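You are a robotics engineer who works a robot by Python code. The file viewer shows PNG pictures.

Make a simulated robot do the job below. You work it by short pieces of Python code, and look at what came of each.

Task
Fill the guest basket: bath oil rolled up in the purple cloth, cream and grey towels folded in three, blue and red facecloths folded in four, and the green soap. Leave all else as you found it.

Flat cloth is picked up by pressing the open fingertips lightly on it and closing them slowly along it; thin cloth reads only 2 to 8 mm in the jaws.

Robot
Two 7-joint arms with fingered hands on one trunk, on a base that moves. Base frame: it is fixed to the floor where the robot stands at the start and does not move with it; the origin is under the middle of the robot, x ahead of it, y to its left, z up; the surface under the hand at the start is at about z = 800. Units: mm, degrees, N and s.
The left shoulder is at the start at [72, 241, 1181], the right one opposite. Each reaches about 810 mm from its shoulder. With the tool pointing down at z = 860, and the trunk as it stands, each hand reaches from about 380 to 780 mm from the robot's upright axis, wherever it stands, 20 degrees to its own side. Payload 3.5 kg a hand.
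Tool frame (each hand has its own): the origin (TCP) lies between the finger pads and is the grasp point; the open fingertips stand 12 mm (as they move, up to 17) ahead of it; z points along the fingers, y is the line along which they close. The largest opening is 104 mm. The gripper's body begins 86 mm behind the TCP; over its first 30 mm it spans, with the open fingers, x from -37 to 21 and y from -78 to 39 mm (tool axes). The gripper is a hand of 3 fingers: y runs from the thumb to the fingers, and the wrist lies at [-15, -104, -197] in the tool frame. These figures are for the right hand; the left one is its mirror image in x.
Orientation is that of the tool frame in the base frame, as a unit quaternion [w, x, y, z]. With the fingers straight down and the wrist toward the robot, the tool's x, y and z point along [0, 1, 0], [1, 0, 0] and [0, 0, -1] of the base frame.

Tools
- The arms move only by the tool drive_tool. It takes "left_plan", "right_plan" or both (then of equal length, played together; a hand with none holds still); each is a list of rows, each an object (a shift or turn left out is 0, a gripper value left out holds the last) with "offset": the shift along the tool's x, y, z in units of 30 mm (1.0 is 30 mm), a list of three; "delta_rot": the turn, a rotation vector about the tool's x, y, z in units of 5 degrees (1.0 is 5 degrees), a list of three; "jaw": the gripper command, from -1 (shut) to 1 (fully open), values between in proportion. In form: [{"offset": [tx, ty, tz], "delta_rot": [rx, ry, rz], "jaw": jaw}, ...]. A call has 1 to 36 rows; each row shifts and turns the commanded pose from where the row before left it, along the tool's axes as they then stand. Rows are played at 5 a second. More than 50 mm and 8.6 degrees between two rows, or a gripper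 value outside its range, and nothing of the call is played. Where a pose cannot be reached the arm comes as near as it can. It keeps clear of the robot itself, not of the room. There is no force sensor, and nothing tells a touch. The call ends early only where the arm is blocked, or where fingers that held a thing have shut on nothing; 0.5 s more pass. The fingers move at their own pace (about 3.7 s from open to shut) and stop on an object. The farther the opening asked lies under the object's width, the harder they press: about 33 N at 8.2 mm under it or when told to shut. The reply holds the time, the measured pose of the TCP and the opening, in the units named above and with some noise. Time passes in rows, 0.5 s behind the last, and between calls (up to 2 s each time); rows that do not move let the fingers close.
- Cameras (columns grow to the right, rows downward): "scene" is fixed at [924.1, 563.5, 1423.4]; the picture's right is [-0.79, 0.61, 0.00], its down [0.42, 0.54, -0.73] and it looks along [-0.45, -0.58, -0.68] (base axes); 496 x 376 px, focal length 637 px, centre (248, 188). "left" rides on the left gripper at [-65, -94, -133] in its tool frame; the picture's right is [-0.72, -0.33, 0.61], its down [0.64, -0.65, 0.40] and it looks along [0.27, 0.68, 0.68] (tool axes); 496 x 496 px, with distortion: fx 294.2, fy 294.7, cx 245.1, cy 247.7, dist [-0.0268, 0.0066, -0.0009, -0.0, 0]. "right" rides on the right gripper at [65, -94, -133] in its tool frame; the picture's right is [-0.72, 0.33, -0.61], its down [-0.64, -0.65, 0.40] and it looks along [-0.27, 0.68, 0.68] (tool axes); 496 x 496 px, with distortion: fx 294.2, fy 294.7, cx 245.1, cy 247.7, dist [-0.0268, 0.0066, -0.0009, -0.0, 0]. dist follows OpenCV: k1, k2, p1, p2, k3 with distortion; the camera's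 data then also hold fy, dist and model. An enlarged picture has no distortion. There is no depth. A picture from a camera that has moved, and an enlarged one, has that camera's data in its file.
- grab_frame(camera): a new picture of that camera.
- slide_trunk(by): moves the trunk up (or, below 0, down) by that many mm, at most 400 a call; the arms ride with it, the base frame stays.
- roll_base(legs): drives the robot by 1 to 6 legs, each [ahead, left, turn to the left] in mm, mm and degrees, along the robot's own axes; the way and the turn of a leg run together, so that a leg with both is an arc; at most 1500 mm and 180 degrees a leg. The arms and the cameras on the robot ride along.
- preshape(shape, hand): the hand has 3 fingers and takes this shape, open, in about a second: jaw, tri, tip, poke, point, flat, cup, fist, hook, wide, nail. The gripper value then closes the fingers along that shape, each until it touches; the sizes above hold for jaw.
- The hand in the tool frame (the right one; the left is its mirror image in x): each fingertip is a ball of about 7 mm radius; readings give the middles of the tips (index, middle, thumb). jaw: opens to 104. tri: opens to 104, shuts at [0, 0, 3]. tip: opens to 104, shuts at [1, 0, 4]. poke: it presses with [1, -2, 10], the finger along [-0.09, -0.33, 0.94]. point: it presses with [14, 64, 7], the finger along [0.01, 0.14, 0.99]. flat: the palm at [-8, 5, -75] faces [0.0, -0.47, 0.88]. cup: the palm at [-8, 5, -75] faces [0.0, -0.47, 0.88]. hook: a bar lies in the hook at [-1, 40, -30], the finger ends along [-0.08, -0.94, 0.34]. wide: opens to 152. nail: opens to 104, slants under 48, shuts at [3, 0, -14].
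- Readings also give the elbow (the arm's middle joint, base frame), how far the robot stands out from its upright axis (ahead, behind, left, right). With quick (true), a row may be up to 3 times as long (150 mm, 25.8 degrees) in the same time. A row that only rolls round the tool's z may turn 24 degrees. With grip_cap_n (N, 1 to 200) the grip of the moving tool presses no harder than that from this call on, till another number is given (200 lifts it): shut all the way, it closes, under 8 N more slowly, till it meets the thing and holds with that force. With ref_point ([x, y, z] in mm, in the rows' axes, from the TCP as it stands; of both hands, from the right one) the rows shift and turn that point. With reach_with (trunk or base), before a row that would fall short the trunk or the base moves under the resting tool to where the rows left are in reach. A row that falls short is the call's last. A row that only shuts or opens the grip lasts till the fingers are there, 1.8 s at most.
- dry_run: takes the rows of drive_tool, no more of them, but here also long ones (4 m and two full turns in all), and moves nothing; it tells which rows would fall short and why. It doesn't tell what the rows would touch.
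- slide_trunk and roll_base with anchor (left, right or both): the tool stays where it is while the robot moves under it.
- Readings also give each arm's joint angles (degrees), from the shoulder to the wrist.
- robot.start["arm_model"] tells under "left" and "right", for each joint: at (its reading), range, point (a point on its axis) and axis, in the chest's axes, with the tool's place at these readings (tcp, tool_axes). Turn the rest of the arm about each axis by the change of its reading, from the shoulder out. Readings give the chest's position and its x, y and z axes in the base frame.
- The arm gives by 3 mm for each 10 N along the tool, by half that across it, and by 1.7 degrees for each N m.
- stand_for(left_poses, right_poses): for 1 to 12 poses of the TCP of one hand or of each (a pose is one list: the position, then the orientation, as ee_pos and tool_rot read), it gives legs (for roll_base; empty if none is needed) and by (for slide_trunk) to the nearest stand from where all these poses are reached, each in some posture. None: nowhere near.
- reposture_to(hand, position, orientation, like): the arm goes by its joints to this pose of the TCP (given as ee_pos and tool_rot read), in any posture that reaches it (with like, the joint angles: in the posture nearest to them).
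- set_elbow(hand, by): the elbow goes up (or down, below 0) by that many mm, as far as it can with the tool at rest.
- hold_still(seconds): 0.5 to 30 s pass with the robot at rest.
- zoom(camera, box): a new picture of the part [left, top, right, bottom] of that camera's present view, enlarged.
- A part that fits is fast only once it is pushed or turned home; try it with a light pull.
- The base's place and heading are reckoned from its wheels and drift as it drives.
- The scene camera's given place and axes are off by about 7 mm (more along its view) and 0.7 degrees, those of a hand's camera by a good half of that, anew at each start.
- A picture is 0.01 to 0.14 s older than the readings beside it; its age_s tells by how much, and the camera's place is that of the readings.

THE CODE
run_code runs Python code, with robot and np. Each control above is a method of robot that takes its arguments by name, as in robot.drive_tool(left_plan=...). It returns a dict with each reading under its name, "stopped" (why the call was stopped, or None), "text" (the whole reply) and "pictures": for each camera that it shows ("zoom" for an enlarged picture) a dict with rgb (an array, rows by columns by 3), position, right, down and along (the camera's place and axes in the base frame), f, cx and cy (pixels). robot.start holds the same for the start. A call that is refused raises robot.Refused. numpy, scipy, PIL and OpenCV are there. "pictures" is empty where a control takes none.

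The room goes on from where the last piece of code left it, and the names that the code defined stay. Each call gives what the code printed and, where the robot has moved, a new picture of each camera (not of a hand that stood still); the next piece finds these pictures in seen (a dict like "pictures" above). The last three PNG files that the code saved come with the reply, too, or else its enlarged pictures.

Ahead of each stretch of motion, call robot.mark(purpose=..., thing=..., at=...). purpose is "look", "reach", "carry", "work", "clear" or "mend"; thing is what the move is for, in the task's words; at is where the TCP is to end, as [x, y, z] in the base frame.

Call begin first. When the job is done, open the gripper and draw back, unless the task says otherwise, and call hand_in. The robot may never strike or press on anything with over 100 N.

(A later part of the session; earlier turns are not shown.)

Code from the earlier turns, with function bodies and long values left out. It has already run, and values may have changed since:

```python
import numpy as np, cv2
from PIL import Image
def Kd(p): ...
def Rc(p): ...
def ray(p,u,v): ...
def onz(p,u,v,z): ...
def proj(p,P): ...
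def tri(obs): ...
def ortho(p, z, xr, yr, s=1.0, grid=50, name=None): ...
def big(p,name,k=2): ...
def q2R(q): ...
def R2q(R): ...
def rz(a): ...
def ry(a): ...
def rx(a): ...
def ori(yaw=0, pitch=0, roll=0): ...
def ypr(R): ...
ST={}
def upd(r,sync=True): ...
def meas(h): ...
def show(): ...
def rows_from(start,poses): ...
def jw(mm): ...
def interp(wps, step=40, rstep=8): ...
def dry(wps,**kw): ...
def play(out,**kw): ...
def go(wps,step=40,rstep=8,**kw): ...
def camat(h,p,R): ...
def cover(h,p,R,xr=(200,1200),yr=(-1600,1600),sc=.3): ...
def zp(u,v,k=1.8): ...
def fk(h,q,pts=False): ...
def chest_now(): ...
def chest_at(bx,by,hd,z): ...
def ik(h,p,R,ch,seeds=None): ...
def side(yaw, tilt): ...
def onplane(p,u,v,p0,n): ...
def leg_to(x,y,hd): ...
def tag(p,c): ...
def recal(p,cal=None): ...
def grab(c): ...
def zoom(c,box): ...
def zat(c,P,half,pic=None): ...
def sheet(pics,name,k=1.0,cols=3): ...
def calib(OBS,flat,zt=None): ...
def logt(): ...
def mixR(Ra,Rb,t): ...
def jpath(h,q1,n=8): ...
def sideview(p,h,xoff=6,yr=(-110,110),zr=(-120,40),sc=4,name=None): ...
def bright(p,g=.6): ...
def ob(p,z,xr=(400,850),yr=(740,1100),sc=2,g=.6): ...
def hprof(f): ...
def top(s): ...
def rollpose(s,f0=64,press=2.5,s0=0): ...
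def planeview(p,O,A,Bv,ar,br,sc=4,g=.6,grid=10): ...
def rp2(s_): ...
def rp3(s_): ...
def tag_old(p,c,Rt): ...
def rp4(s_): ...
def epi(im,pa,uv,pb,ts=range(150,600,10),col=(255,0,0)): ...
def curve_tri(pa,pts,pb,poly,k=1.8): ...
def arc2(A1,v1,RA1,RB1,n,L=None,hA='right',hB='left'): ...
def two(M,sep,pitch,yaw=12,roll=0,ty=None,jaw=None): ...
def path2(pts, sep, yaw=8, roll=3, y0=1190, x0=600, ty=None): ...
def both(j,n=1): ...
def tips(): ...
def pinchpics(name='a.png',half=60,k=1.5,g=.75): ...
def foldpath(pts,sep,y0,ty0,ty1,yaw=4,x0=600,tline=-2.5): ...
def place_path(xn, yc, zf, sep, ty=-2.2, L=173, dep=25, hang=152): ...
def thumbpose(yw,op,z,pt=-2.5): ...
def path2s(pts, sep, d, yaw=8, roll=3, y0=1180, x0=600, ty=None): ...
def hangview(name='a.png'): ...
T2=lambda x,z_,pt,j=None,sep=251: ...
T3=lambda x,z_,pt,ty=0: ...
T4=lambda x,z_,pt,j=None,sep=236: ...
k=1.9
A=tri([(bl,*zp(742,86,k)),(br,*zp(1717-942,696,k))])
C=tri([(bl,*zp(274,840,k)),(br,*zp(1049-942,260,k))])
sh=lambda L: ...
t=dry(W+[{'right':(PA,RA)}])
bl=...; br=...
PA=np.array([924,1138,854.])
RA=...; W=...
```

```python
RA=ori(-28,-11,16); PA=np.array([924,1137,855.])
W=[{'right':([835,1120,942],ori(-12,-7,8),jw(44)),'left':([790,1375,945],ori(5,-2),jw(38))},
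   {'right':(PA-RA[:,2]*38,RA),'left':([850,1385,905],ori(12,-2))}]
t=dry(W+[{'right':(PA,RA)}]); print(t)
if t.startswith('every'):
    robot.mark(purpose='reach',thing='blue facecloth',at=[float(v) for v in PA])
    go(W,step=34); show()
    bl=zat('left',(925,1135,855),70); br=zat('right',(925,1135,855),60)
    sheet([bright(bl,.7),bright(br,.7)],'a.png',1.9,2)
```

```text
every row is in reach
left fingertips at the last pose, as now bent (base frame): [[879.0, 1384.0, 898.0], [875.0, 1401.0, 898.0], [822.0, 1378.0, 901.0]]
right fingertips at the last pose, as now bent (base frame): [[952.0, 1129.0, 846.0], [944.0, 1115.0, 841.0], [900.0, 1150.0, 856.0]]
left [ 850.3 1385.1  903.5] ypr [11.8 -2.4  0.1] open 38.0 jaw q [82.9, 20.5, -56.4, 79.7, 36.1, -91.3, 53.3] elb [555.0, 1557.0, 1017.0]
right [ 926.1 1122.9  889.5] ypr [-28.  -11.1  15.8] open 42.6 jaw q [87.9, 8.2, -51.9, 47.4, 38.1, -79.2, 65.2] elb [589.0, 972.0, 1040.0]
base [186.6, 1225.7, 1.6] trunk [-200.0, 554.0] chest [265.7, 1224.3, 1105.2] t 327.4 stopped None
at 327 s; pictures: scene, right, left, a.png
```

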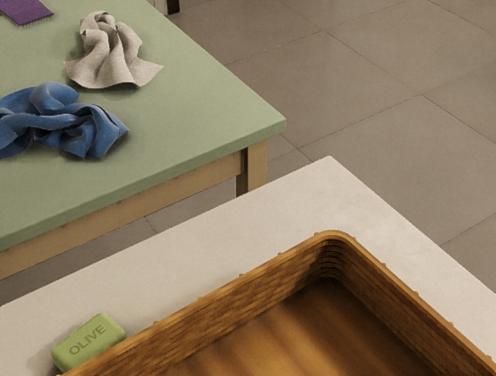

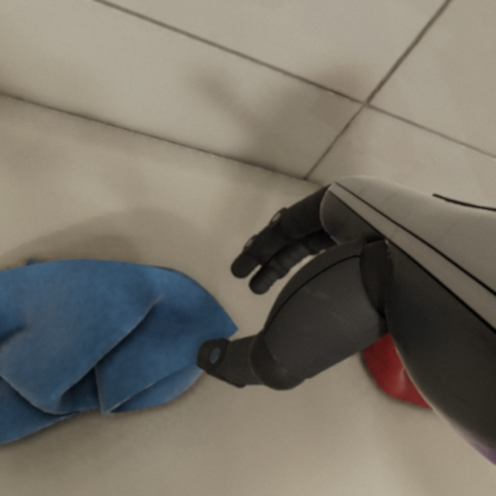

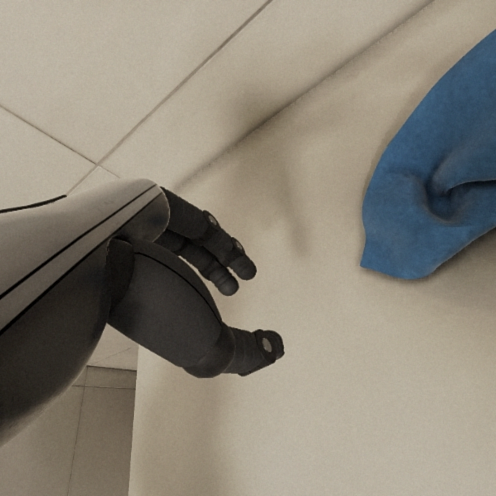

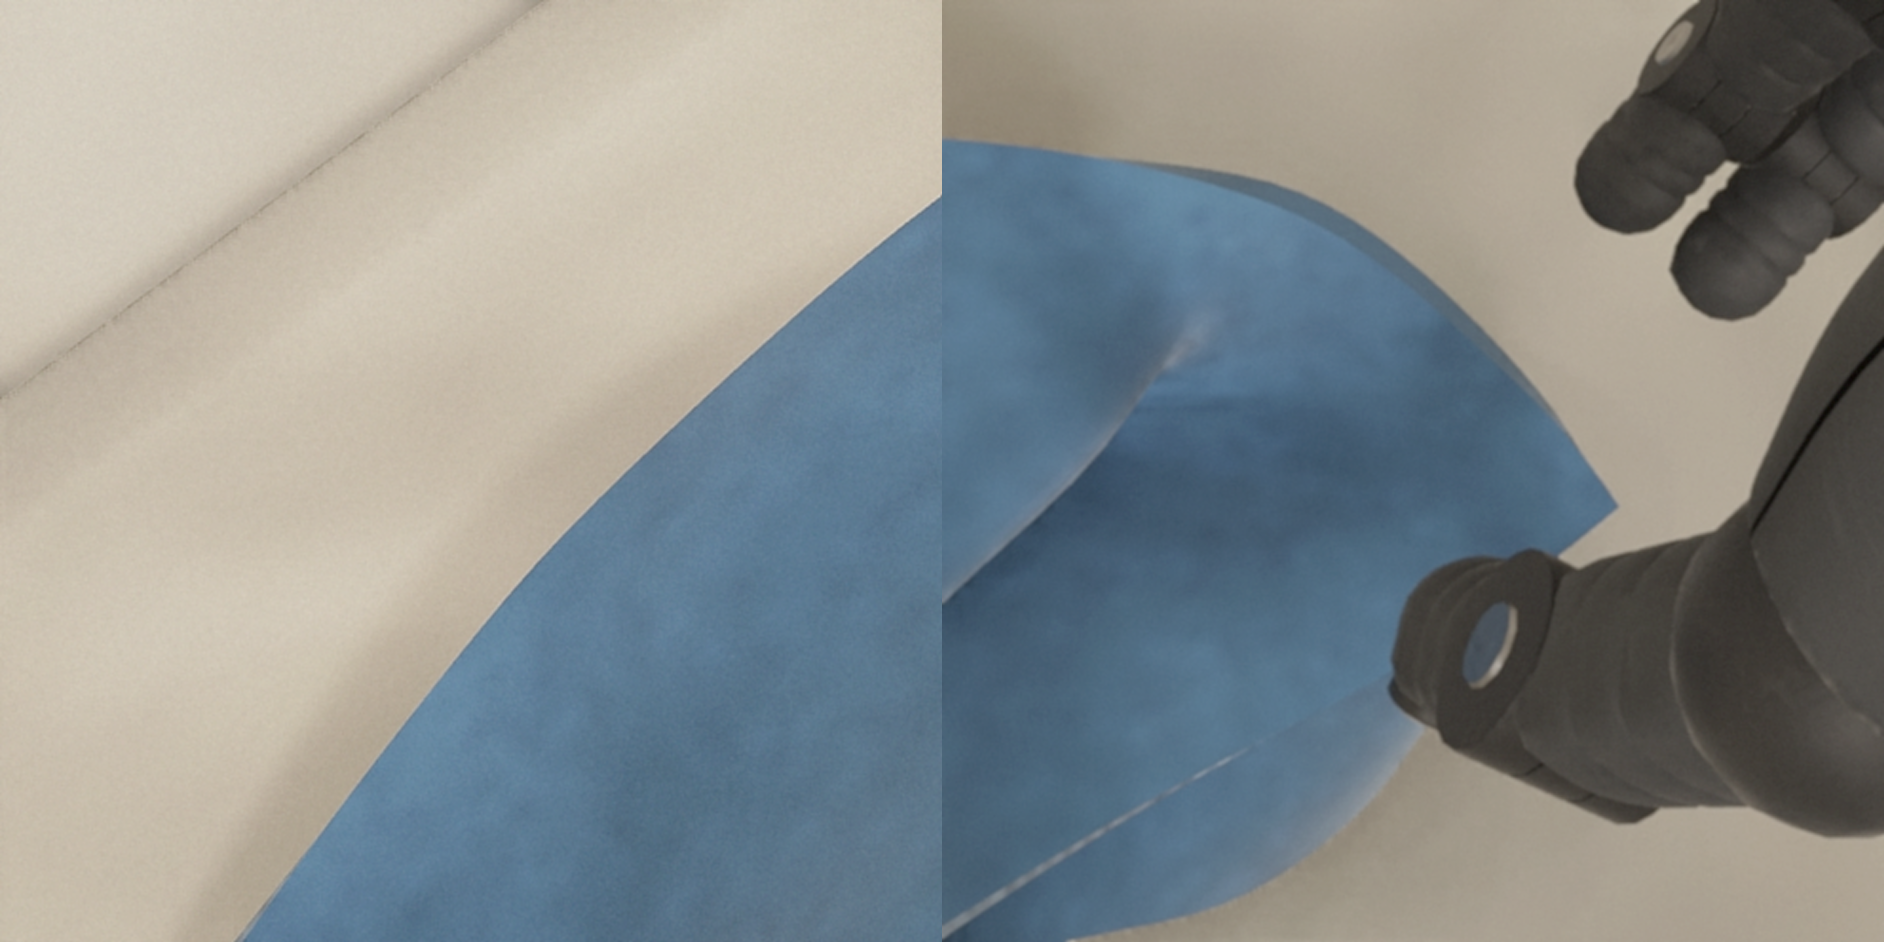

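```python
for z_ in (850,853,856,859): print(onz(br,*zp(1618-942,506,1.9),z_).round(1))
d=(A[0]-np.array([618,1240,1112.])); d/=np.linalg.norm(d); print([ (A[0]-d*t).round(1) for t in (0,3,6)])
Image.fromarray(ob(br,860,(870,990),(1085,1205),6)).save('a.png')
cl=zat('left',(890,1310,810),55); Image.fromarray(ob(cl,805,(830,950),(1250,1370),6)).save('b.png')
```

```text
[ 921.8 1107.6  850. ]
[ 921.2 1108.6  853. ]
[ 920.7 1109.6  856. ]
[ 920.1 1110.6  859. ]
[array([ 924.5, 1109.3,  852.8]), array([ 922.4, 1110.3,  854.6]), array([ 920.2, 1111.2,  856.4])]
at 327 s; pictures: a.png, b.png
```

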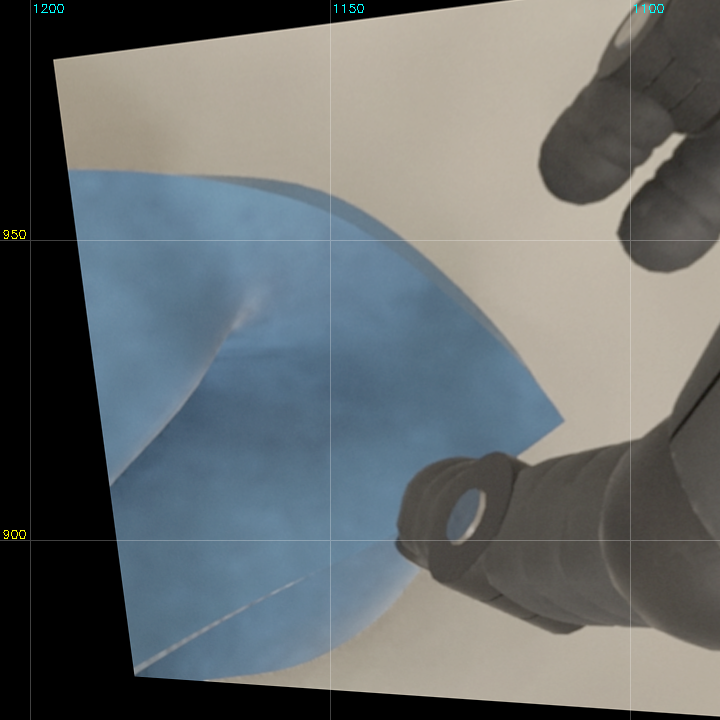

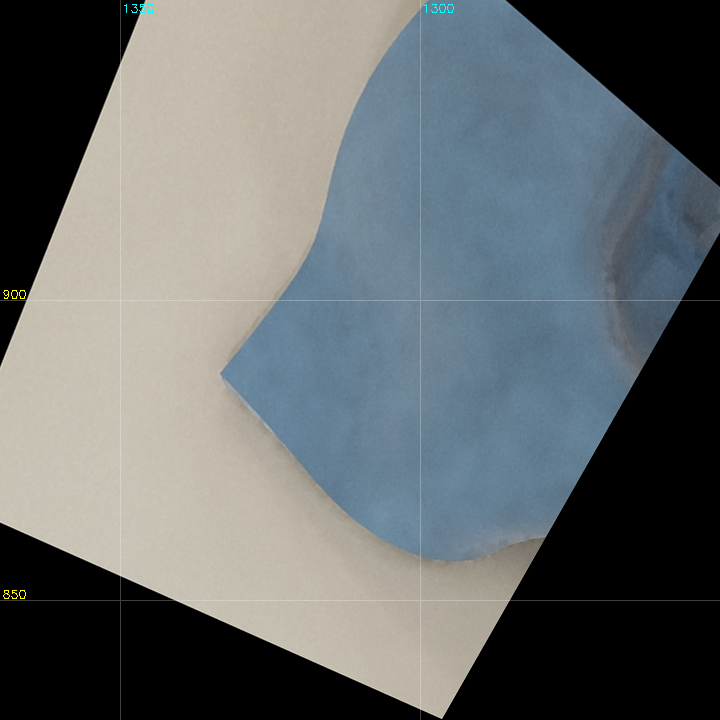

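```python
PA=np.array([925,1135.5,855.5]); ty_=RA[:,1]
W=[{'right':(PA-RA[:,2]*12+ty_*1.5,RA),'step':14},{'right':(PA,RA),'step':7},
   {'right':(PA-ty_*1,None,jw(36))},{'right':(PA-ty_*2,None,jw(28))},{'right':(PA-ty_*3,None,-1)},{'right':(None,None,-1),'n':2}]
go(W,grip_cap_n=16); tips()
br=zat('right',meas('right')[0],60); sheet([bright(br,.7)],'a.png',1.8,1)
```

```text
L 38.0 [[-6.2, 26.4, 4.1], [10.7, 24.9, 3.8], [-0.3, -26.5, 3.1]] R 14.8 [[5.1, 11.2, 1.8], [-10.3, 10.6, 1.6], [2.3, -5.2, -0.5]]
at 331 s; pictures: scene, right, a.png
```

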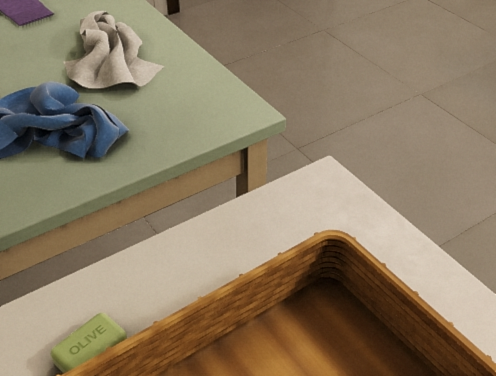

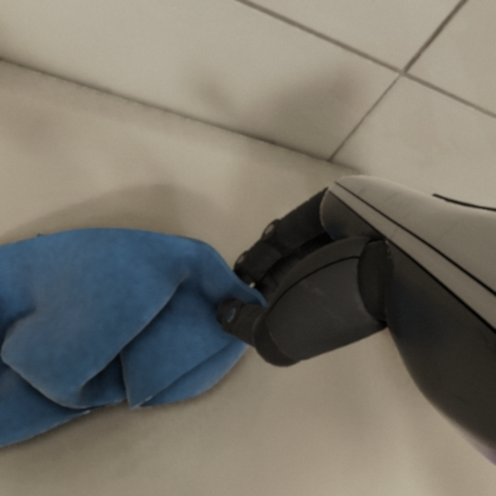

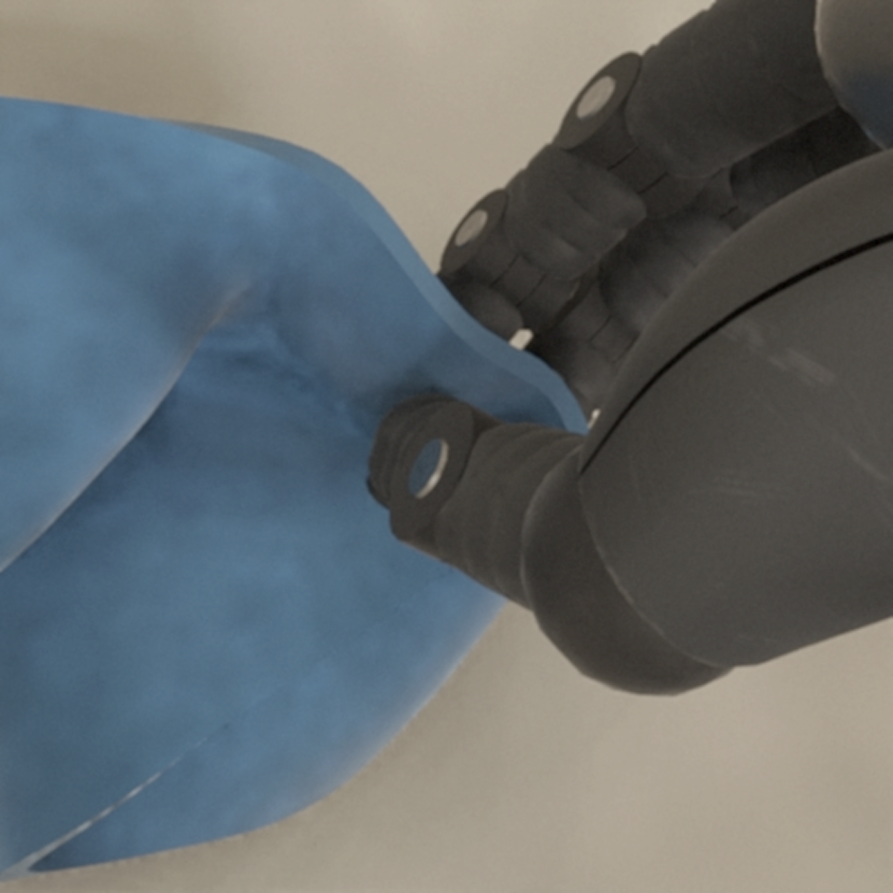

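```python
robot.mark(purpose='reach',thing='blue facecloth',at=[888,1300,813])
W=[{'right':([923,1122,864],ori(-8,-4,22)),'left':([868,1360,885],ori(22,-3)),'step':20},
   {'right':([922,1114,868],ori(8,0,26)),'left':([891,1306,848],ori(38,-4)),'step':20}]
t=dry(W); print(t)
if t.startswith('every'):
    go(W); tips(); show()
    cl=zat('left',(890,1310,810),60); cr=zat('right',(890,1310,810),60)
    sheet([bright(cl,.7),bright(cr,.7)],'a.png',1.8,2)
    Image.fromarray(ob(cl,805,(830,950),(1250,1370),6)).save('b.png')
```

```text
every row is in reach
left fingertips at the last pose, as now bent (base frame): [[915.0, 1316.0, 840.0], [905.0, 1330.0, 840.0], [870.0, 1289.0, 845.0]]
right fingertips at the last pose, as now bent (base frame): [[933.0, 1121.0, 867.0], [935.0, 1105.0, 860.0], [918.0, 1114.0, 867.0]]
L 38.0 [[-6.2, 26.4, 4.1], [10.7, 24.9, 3.8], [-0.3, -26.5, 3.1]] R 9.9 [[5.8, 9.9, 3.1], [-11.0, 8.7, 2.0], [2.7, -4.5, -0.4]]
left [ 891.3 1305.4  846.1] ypr [38.  -4.3 -0.1] open 38.0 jaw q [90.8, -8.3, -66.9, 32.2, 31.2, -83.5, 74.9] elb [570.0, 1404.0, 1051.0]
right [ 923.3 1113.1  866.1] ypr [ 8.   0.  26.1] open 9.9 jaw q [78.7, 18.5, -45.4, 52.3, 62.3, -59.1, 20.3] elb [569.0, 916.0, 1000.0]
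base [186.6, 1225.8, 1.6] trunk [-200.0, 554.0] chest [265.5, 1224.8, 1105.8] t 332.7 stopped None
at 333 s; pictures: scene, right, left, a.png, b.png
```

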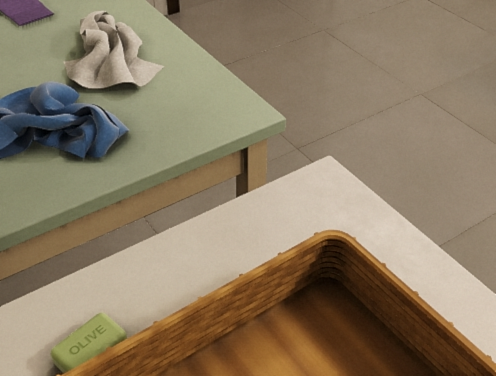

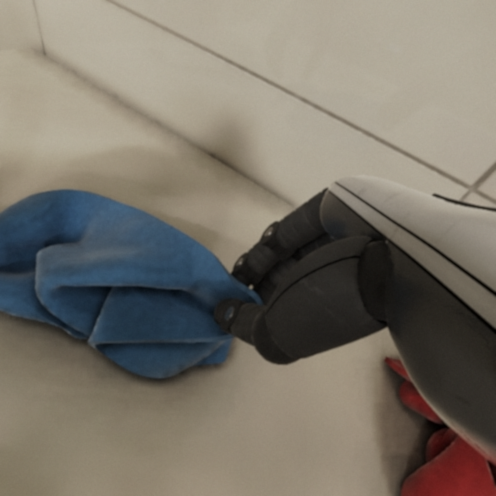

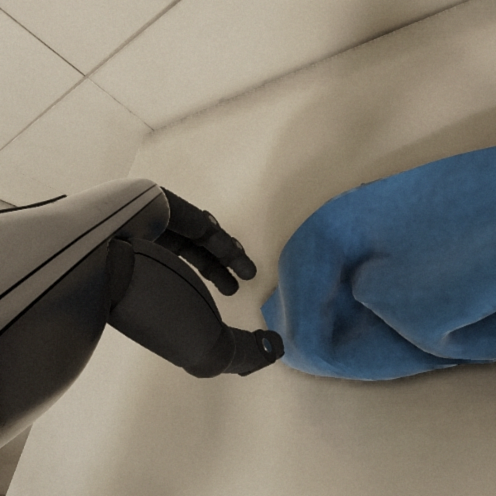

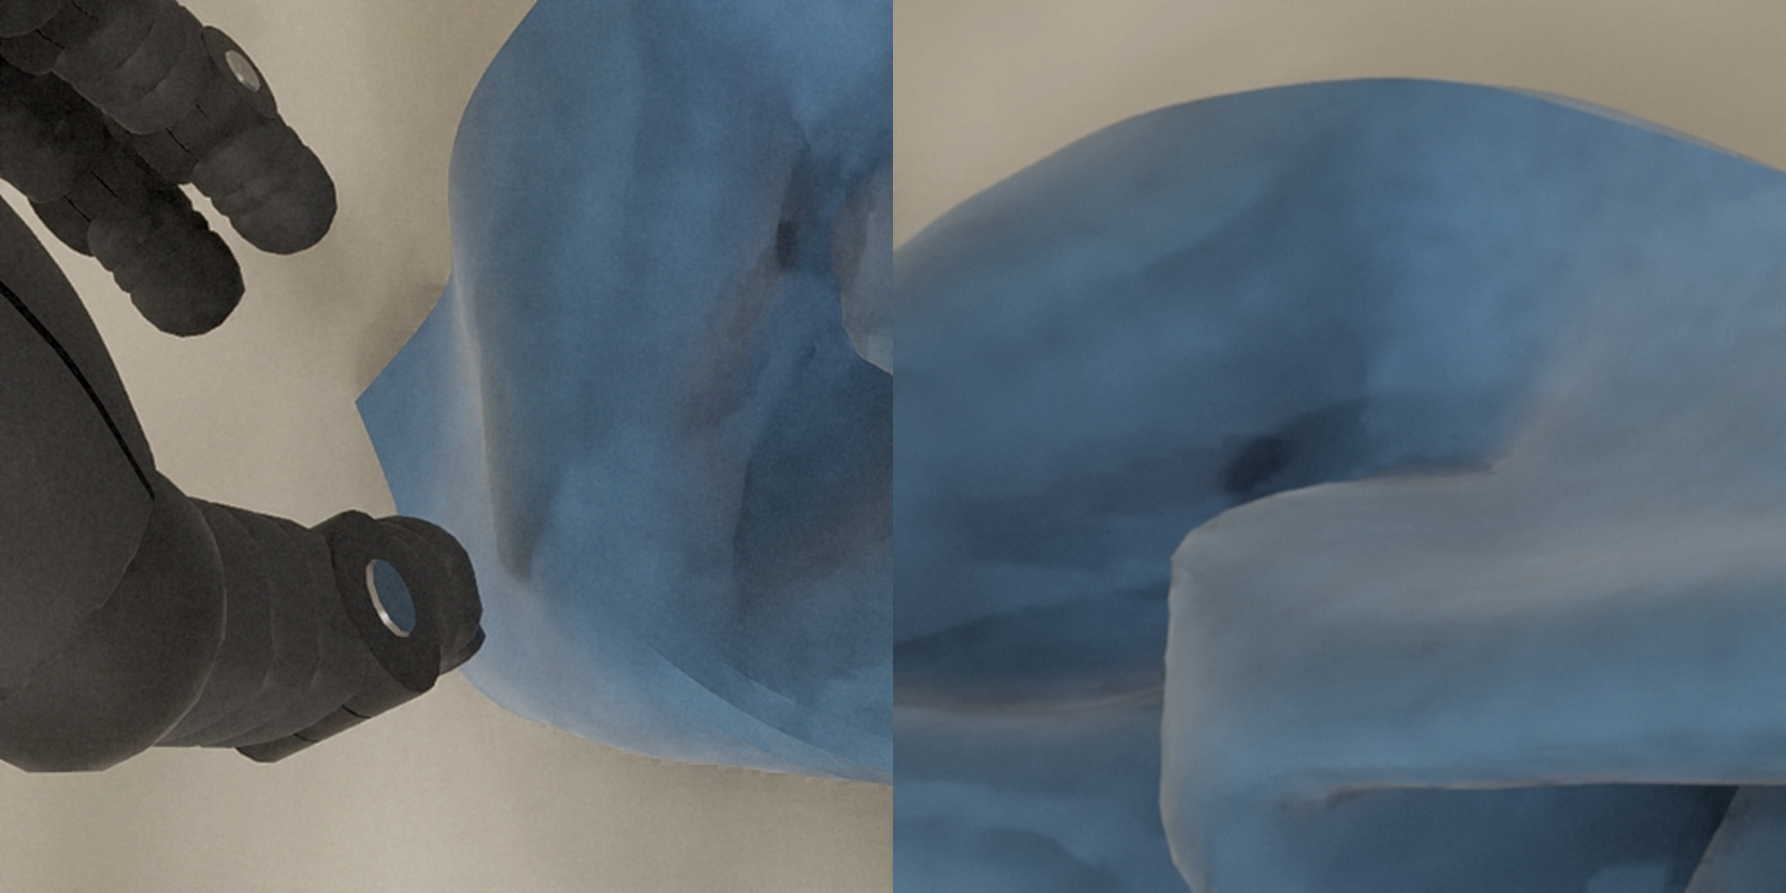

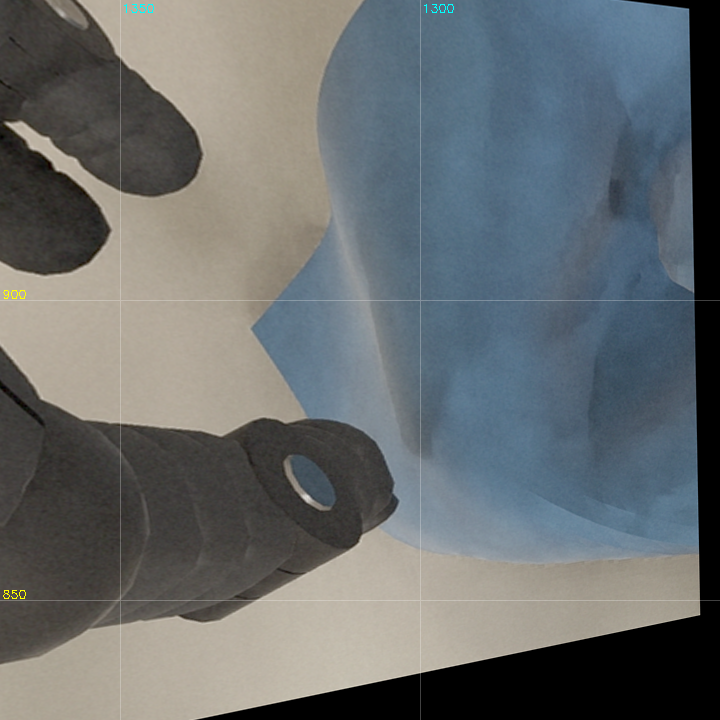

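```python
cl0=cl
go([{'left':([901,1299,858],ori(4,-8),jw(44))}],step=20); tips()
cl=zat('left',(895,1305,815),60)
sheet([bright(cl0,.7),bright(cl,.7)],'a.png',1.8,2)
Image.fromarray(np.hstack([ob(cl0,815,(830,960),(1250,1360),6),ob(cl,815,(830,960),(1250,1360),6)])).save('b.png'); print(cl0['position'],cl['position'])
```

```text
L 42.9 [[-6.4, 28.4, 3.8], [10.9, 29.2, 4.0], [0.2, -29.7, 2.9]] R 6.1 [[5.9, 10.5, 4.0], [-11.4, 7.8, 2.5], [2.9, -5.4, 1.4]]
[ 862.75493092 1201.22387011  988.1506991 ] [ 828.12771255 1228.81093753 1003.67674917]
at 334 s; pictures: scene, right, left, a.png, b.png
```

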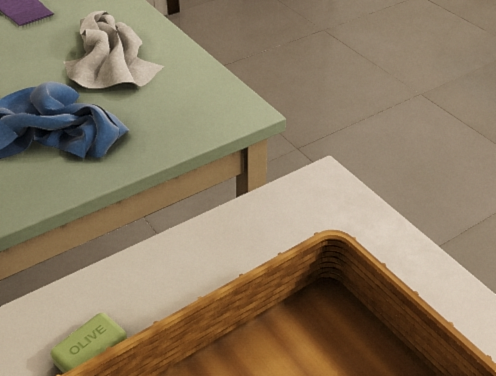

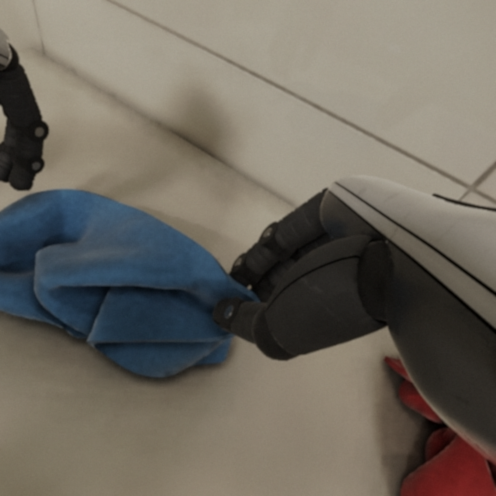

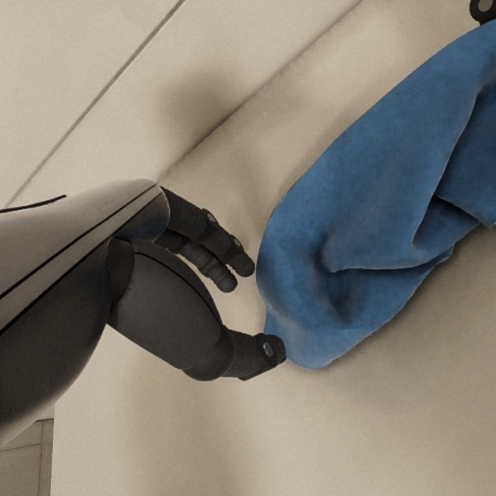

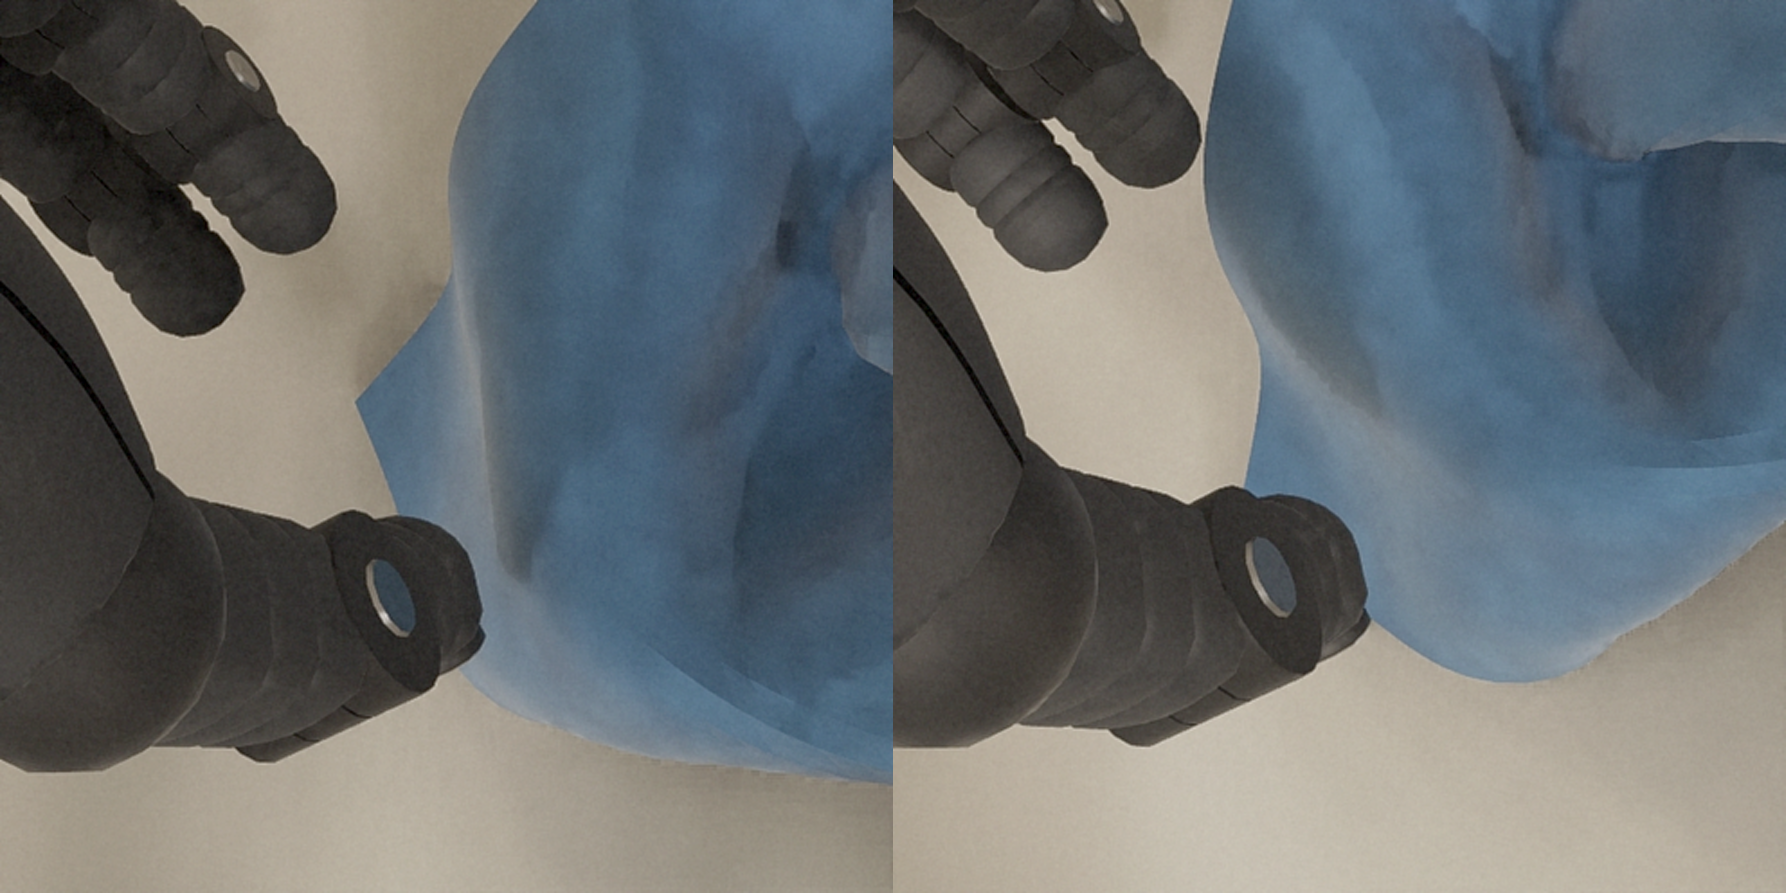

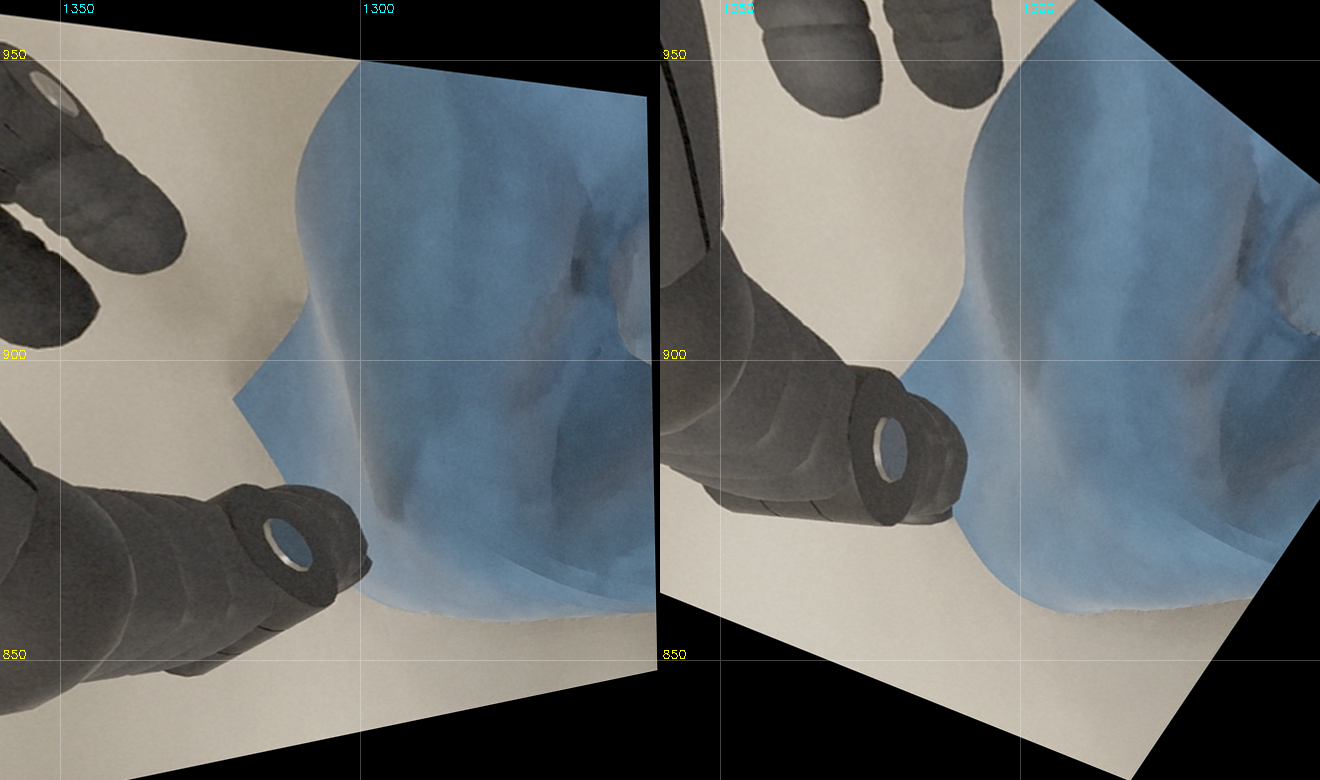

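```python
sh=lambda L:[(u-893,v) for u,v in L]
print('far'); curve_tri(cl0,[(385,372),(415,335),(440,297),(452,262),(449,200),(457,130),(485,68),(525,14)],cl,sh([(1245,490),(1255,440),(1261,380),(1256,330),(1235,290),(1212,240),(1204,170),(1210,100),(1232,0)]))
print('side'); curve_tri(cl0,[(480,693),(520,718),(600,745),(700,764)],cl,sh([(1370,622),(1420,655),(1470,677),(1520,683),(1570,670),(1620,637),(1700,588),(1785,520)]))
```

```text
far
(385, 372) [ 900.1 1325.2  802.9] 4.1
(415, 335) [ 910.9 1336.   779.5] 0.1
(440, 297) [ 913.3 1323.   794.2] 0.1
(452, 262) [ 914.7 1312.9  808.2] 0.2
(449, 200) [ 919.7 1307.   820.2] 0.2
(457, 130) [ 927.2 1303.3  826.2] 0.1
(485, 68) [ 934.2 1298.3  829.2] 0.2
(525, 14) [ 944.1 1297.   823. ] 0.1
side
(480, 693) [ 859.9 1298.5  814. ] 0.2
(520, 718) [ 858.  1292.   815.7] 0.2
(600, 745) [ 857.  1278.1  823.8] 0.3
(700, 764) [ 857.2 1265.   829. ] 0.3
at 334 s; pictures: none, as the robot has not moved
```

```python
RC=ori(24,-9,-15); PC=np.array([906,1298,819.5])
W=[{'left':([908,1304,850],ori(20,-8,-12),jw(50))},{'left':(PC+[1,2,14],RC),'step':12},{'left':(PC,RC),'step':7}]
t=dry(W); print(t)
if t.startswith('every'):
    robot.mark(purpose='reach',thing='blue facecloth',at=[float(v) for v in PC])
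    go(W); print(meas('left')[0]); tips()
    cl=zat('left',meas('left')[0],65); cr=zat('right',meas('left')[0],65)
    sheet([bright(cl,.7),bright(cr,.7)],'a.png',1.8,2)
```

```text
every row is in reach
left fingertips at the last pose, as now bent (base frame): [[935.0, 1303.0, 810.0], [927.0, 1317.0, 806.0], [879.0, 1284.0, 819.0]]
[ 906.8 1298.1  819.5]
L 48.6 [[-5.4, 31.8, 3.9], [11.4, 30.5, 3.1], [-0.1, -32.9, 3.2]] R 5.3 [[6.8, 9.9, 4.4], [-11.4, 7.8, 2.5], [3.2, -5.3, 0.5]]
at 336 s; pictures: scene, left, a.png
```

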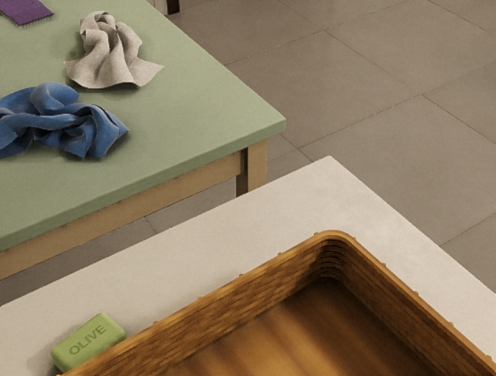

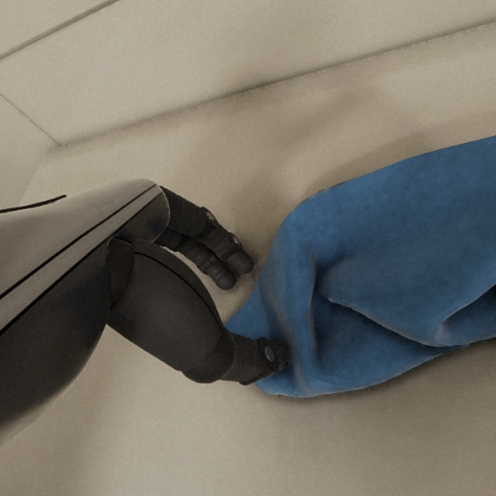

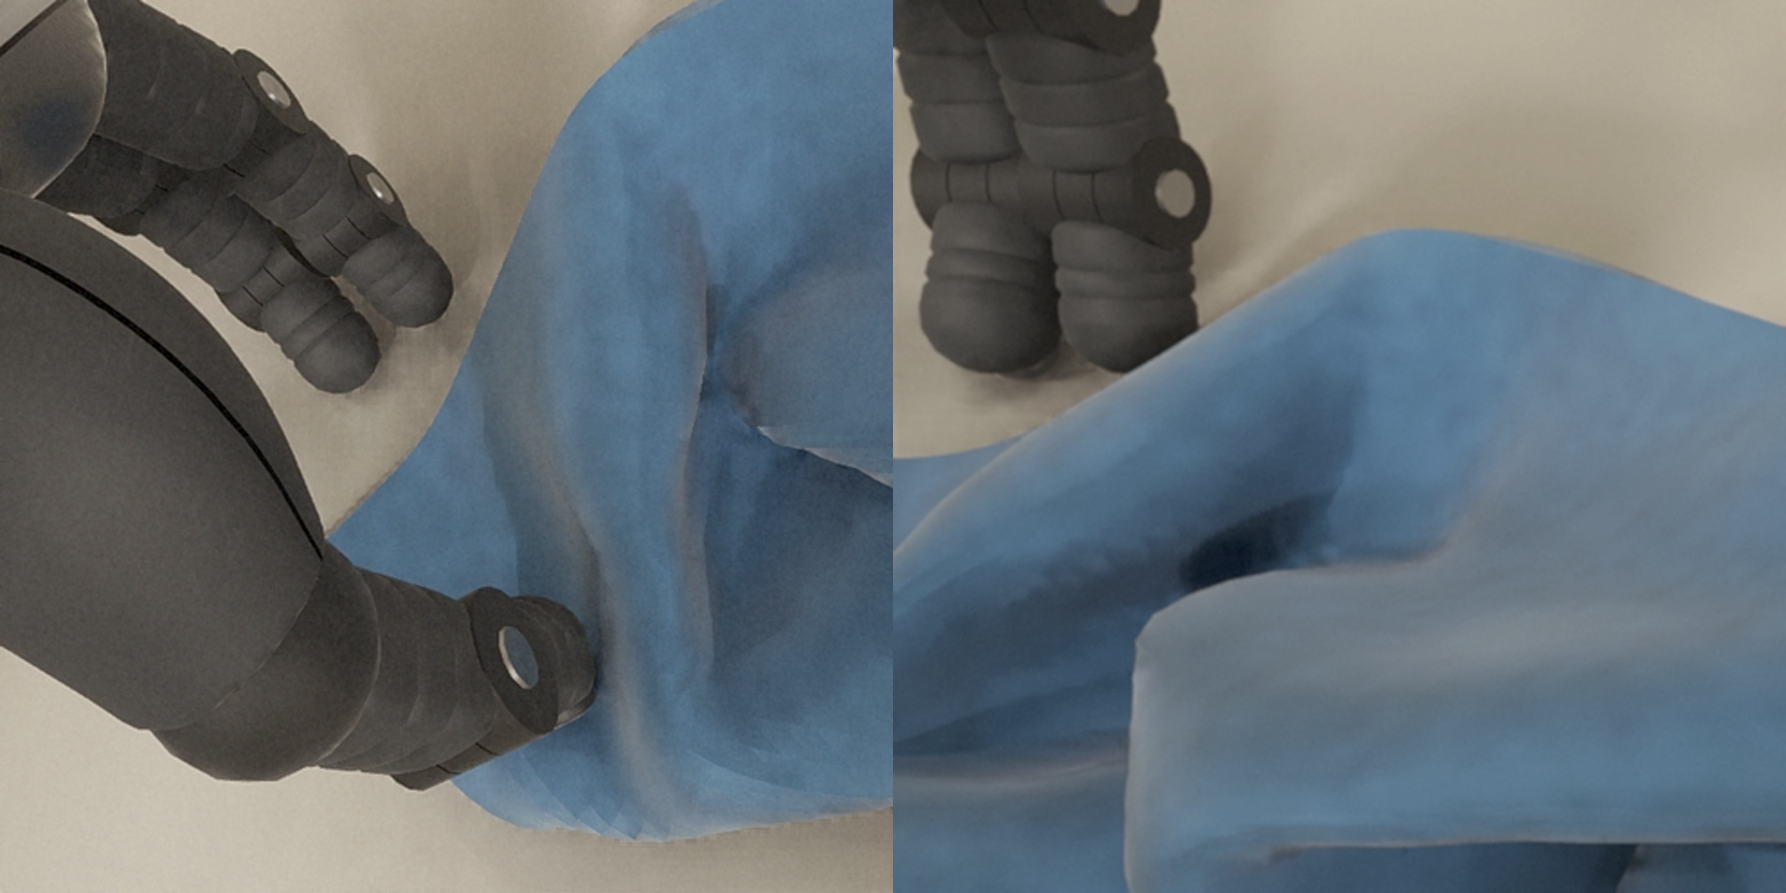

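```python
curve_tri(cl,[(335,531),(400,465),(425,435),(445,400),(470,345),(500,270),(540,175),(575,110),(640,42)],cr,sh([(893,457),(960,452),(1030,433),(1110,385),(1190,335),(1270,285),(1350,240),(1420,229),(1520,242)]))
p,R=meas('left'); print([ (p+R@np.array(t)).round(1) for t in ST['left_fingertips']])
```

```text
(335, 531) [ 907.9 1335.5  775.3] 58.4
(400, 465) [ 909.  1310.8  805.8] 6.8
(425, 435) [ 912.  1305.1  809.7] 0.3
(445, 400) [ 917.  1301.6  810.3] 0.3
(470, 345) [ 923.5 1295.7  815. ] 0.6
(500, 270) [ 931.  1288.   823.7] 0.5
(540, 175) [ 939.4 1278.4  834.6] 0.1
(575, 110) [ 944.1 1271.1  842. ] 0.4
(640, 42) [ 947.3 1260.3  849.8] 0.4
[array([ 937.7, 1305. ,  812.2]), array([ 929.3, 1319.3,  808.9]), array([ 877.1, 1283.8,  821.6])]
at 336 s; pictures: none, as the robot has not moved
```

```python
Tm=np.array([877.,1283.8,0])
def tp(yw,op,z_,adv=0,pt=-9,rl_=-11):
    R=ori(yw,pt,rl_); n=np.array([np.cos(np.radians(yw)),np.sin(np.radians(yw)),0])
    t=R@np.array([0,-(op/2+8.5),3.]); t[2]=0
    return (Tm+n*adv-t+[0,0,z_],R)
W=[{'left':tp(17,49,818.8,rl_=-13)},{'left':tp(10,49,818)}]
for op,z_,adv in ((43,817.5,0),(37,817,.5),(31,816.5,1.5),(25,816,3),(19,816,5),(14,816,7)): W.append({'left':tp(10,op,z_,adv)+(jw(op),)})
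W+=[{'left':tp(10,6,816.5,9)+(-1,)},{'left':(None,None,-1),'n':2}]
t=dry(W[:9]); print(t)
if t.startswith('every'):
    go(W,grip_cap_n=16); print(meas('left')[0]); tips()
    cl=zat('left',meas('left')[0],65); cr=zat('right',meas('left')[0],65)
    sheet([bright(cl,.7),bright(cr,.7)],'a.png',1.8,2)
```

```text
every row is in reach
left fingertips at the last pose, as now bent (base frame): [[929.0, 1286.0, 807.0], [925.0, 1303.0, 804.0], [865.0, 1281.0, 817.0]]
[ 897.5 1287.4  814.9]
L 13.3 [[-5.4, 10.9, 3.1], [10.8, 10.2, 2.6], [-0.3, -6.5, 1.5]] R 5.3 [[6.8, 9.9, 4.4], [-11.4, 7.8, 2.5], [3.2, -5.3, 0.5]]
at 339 s; pictures: scene, left, a.png
```

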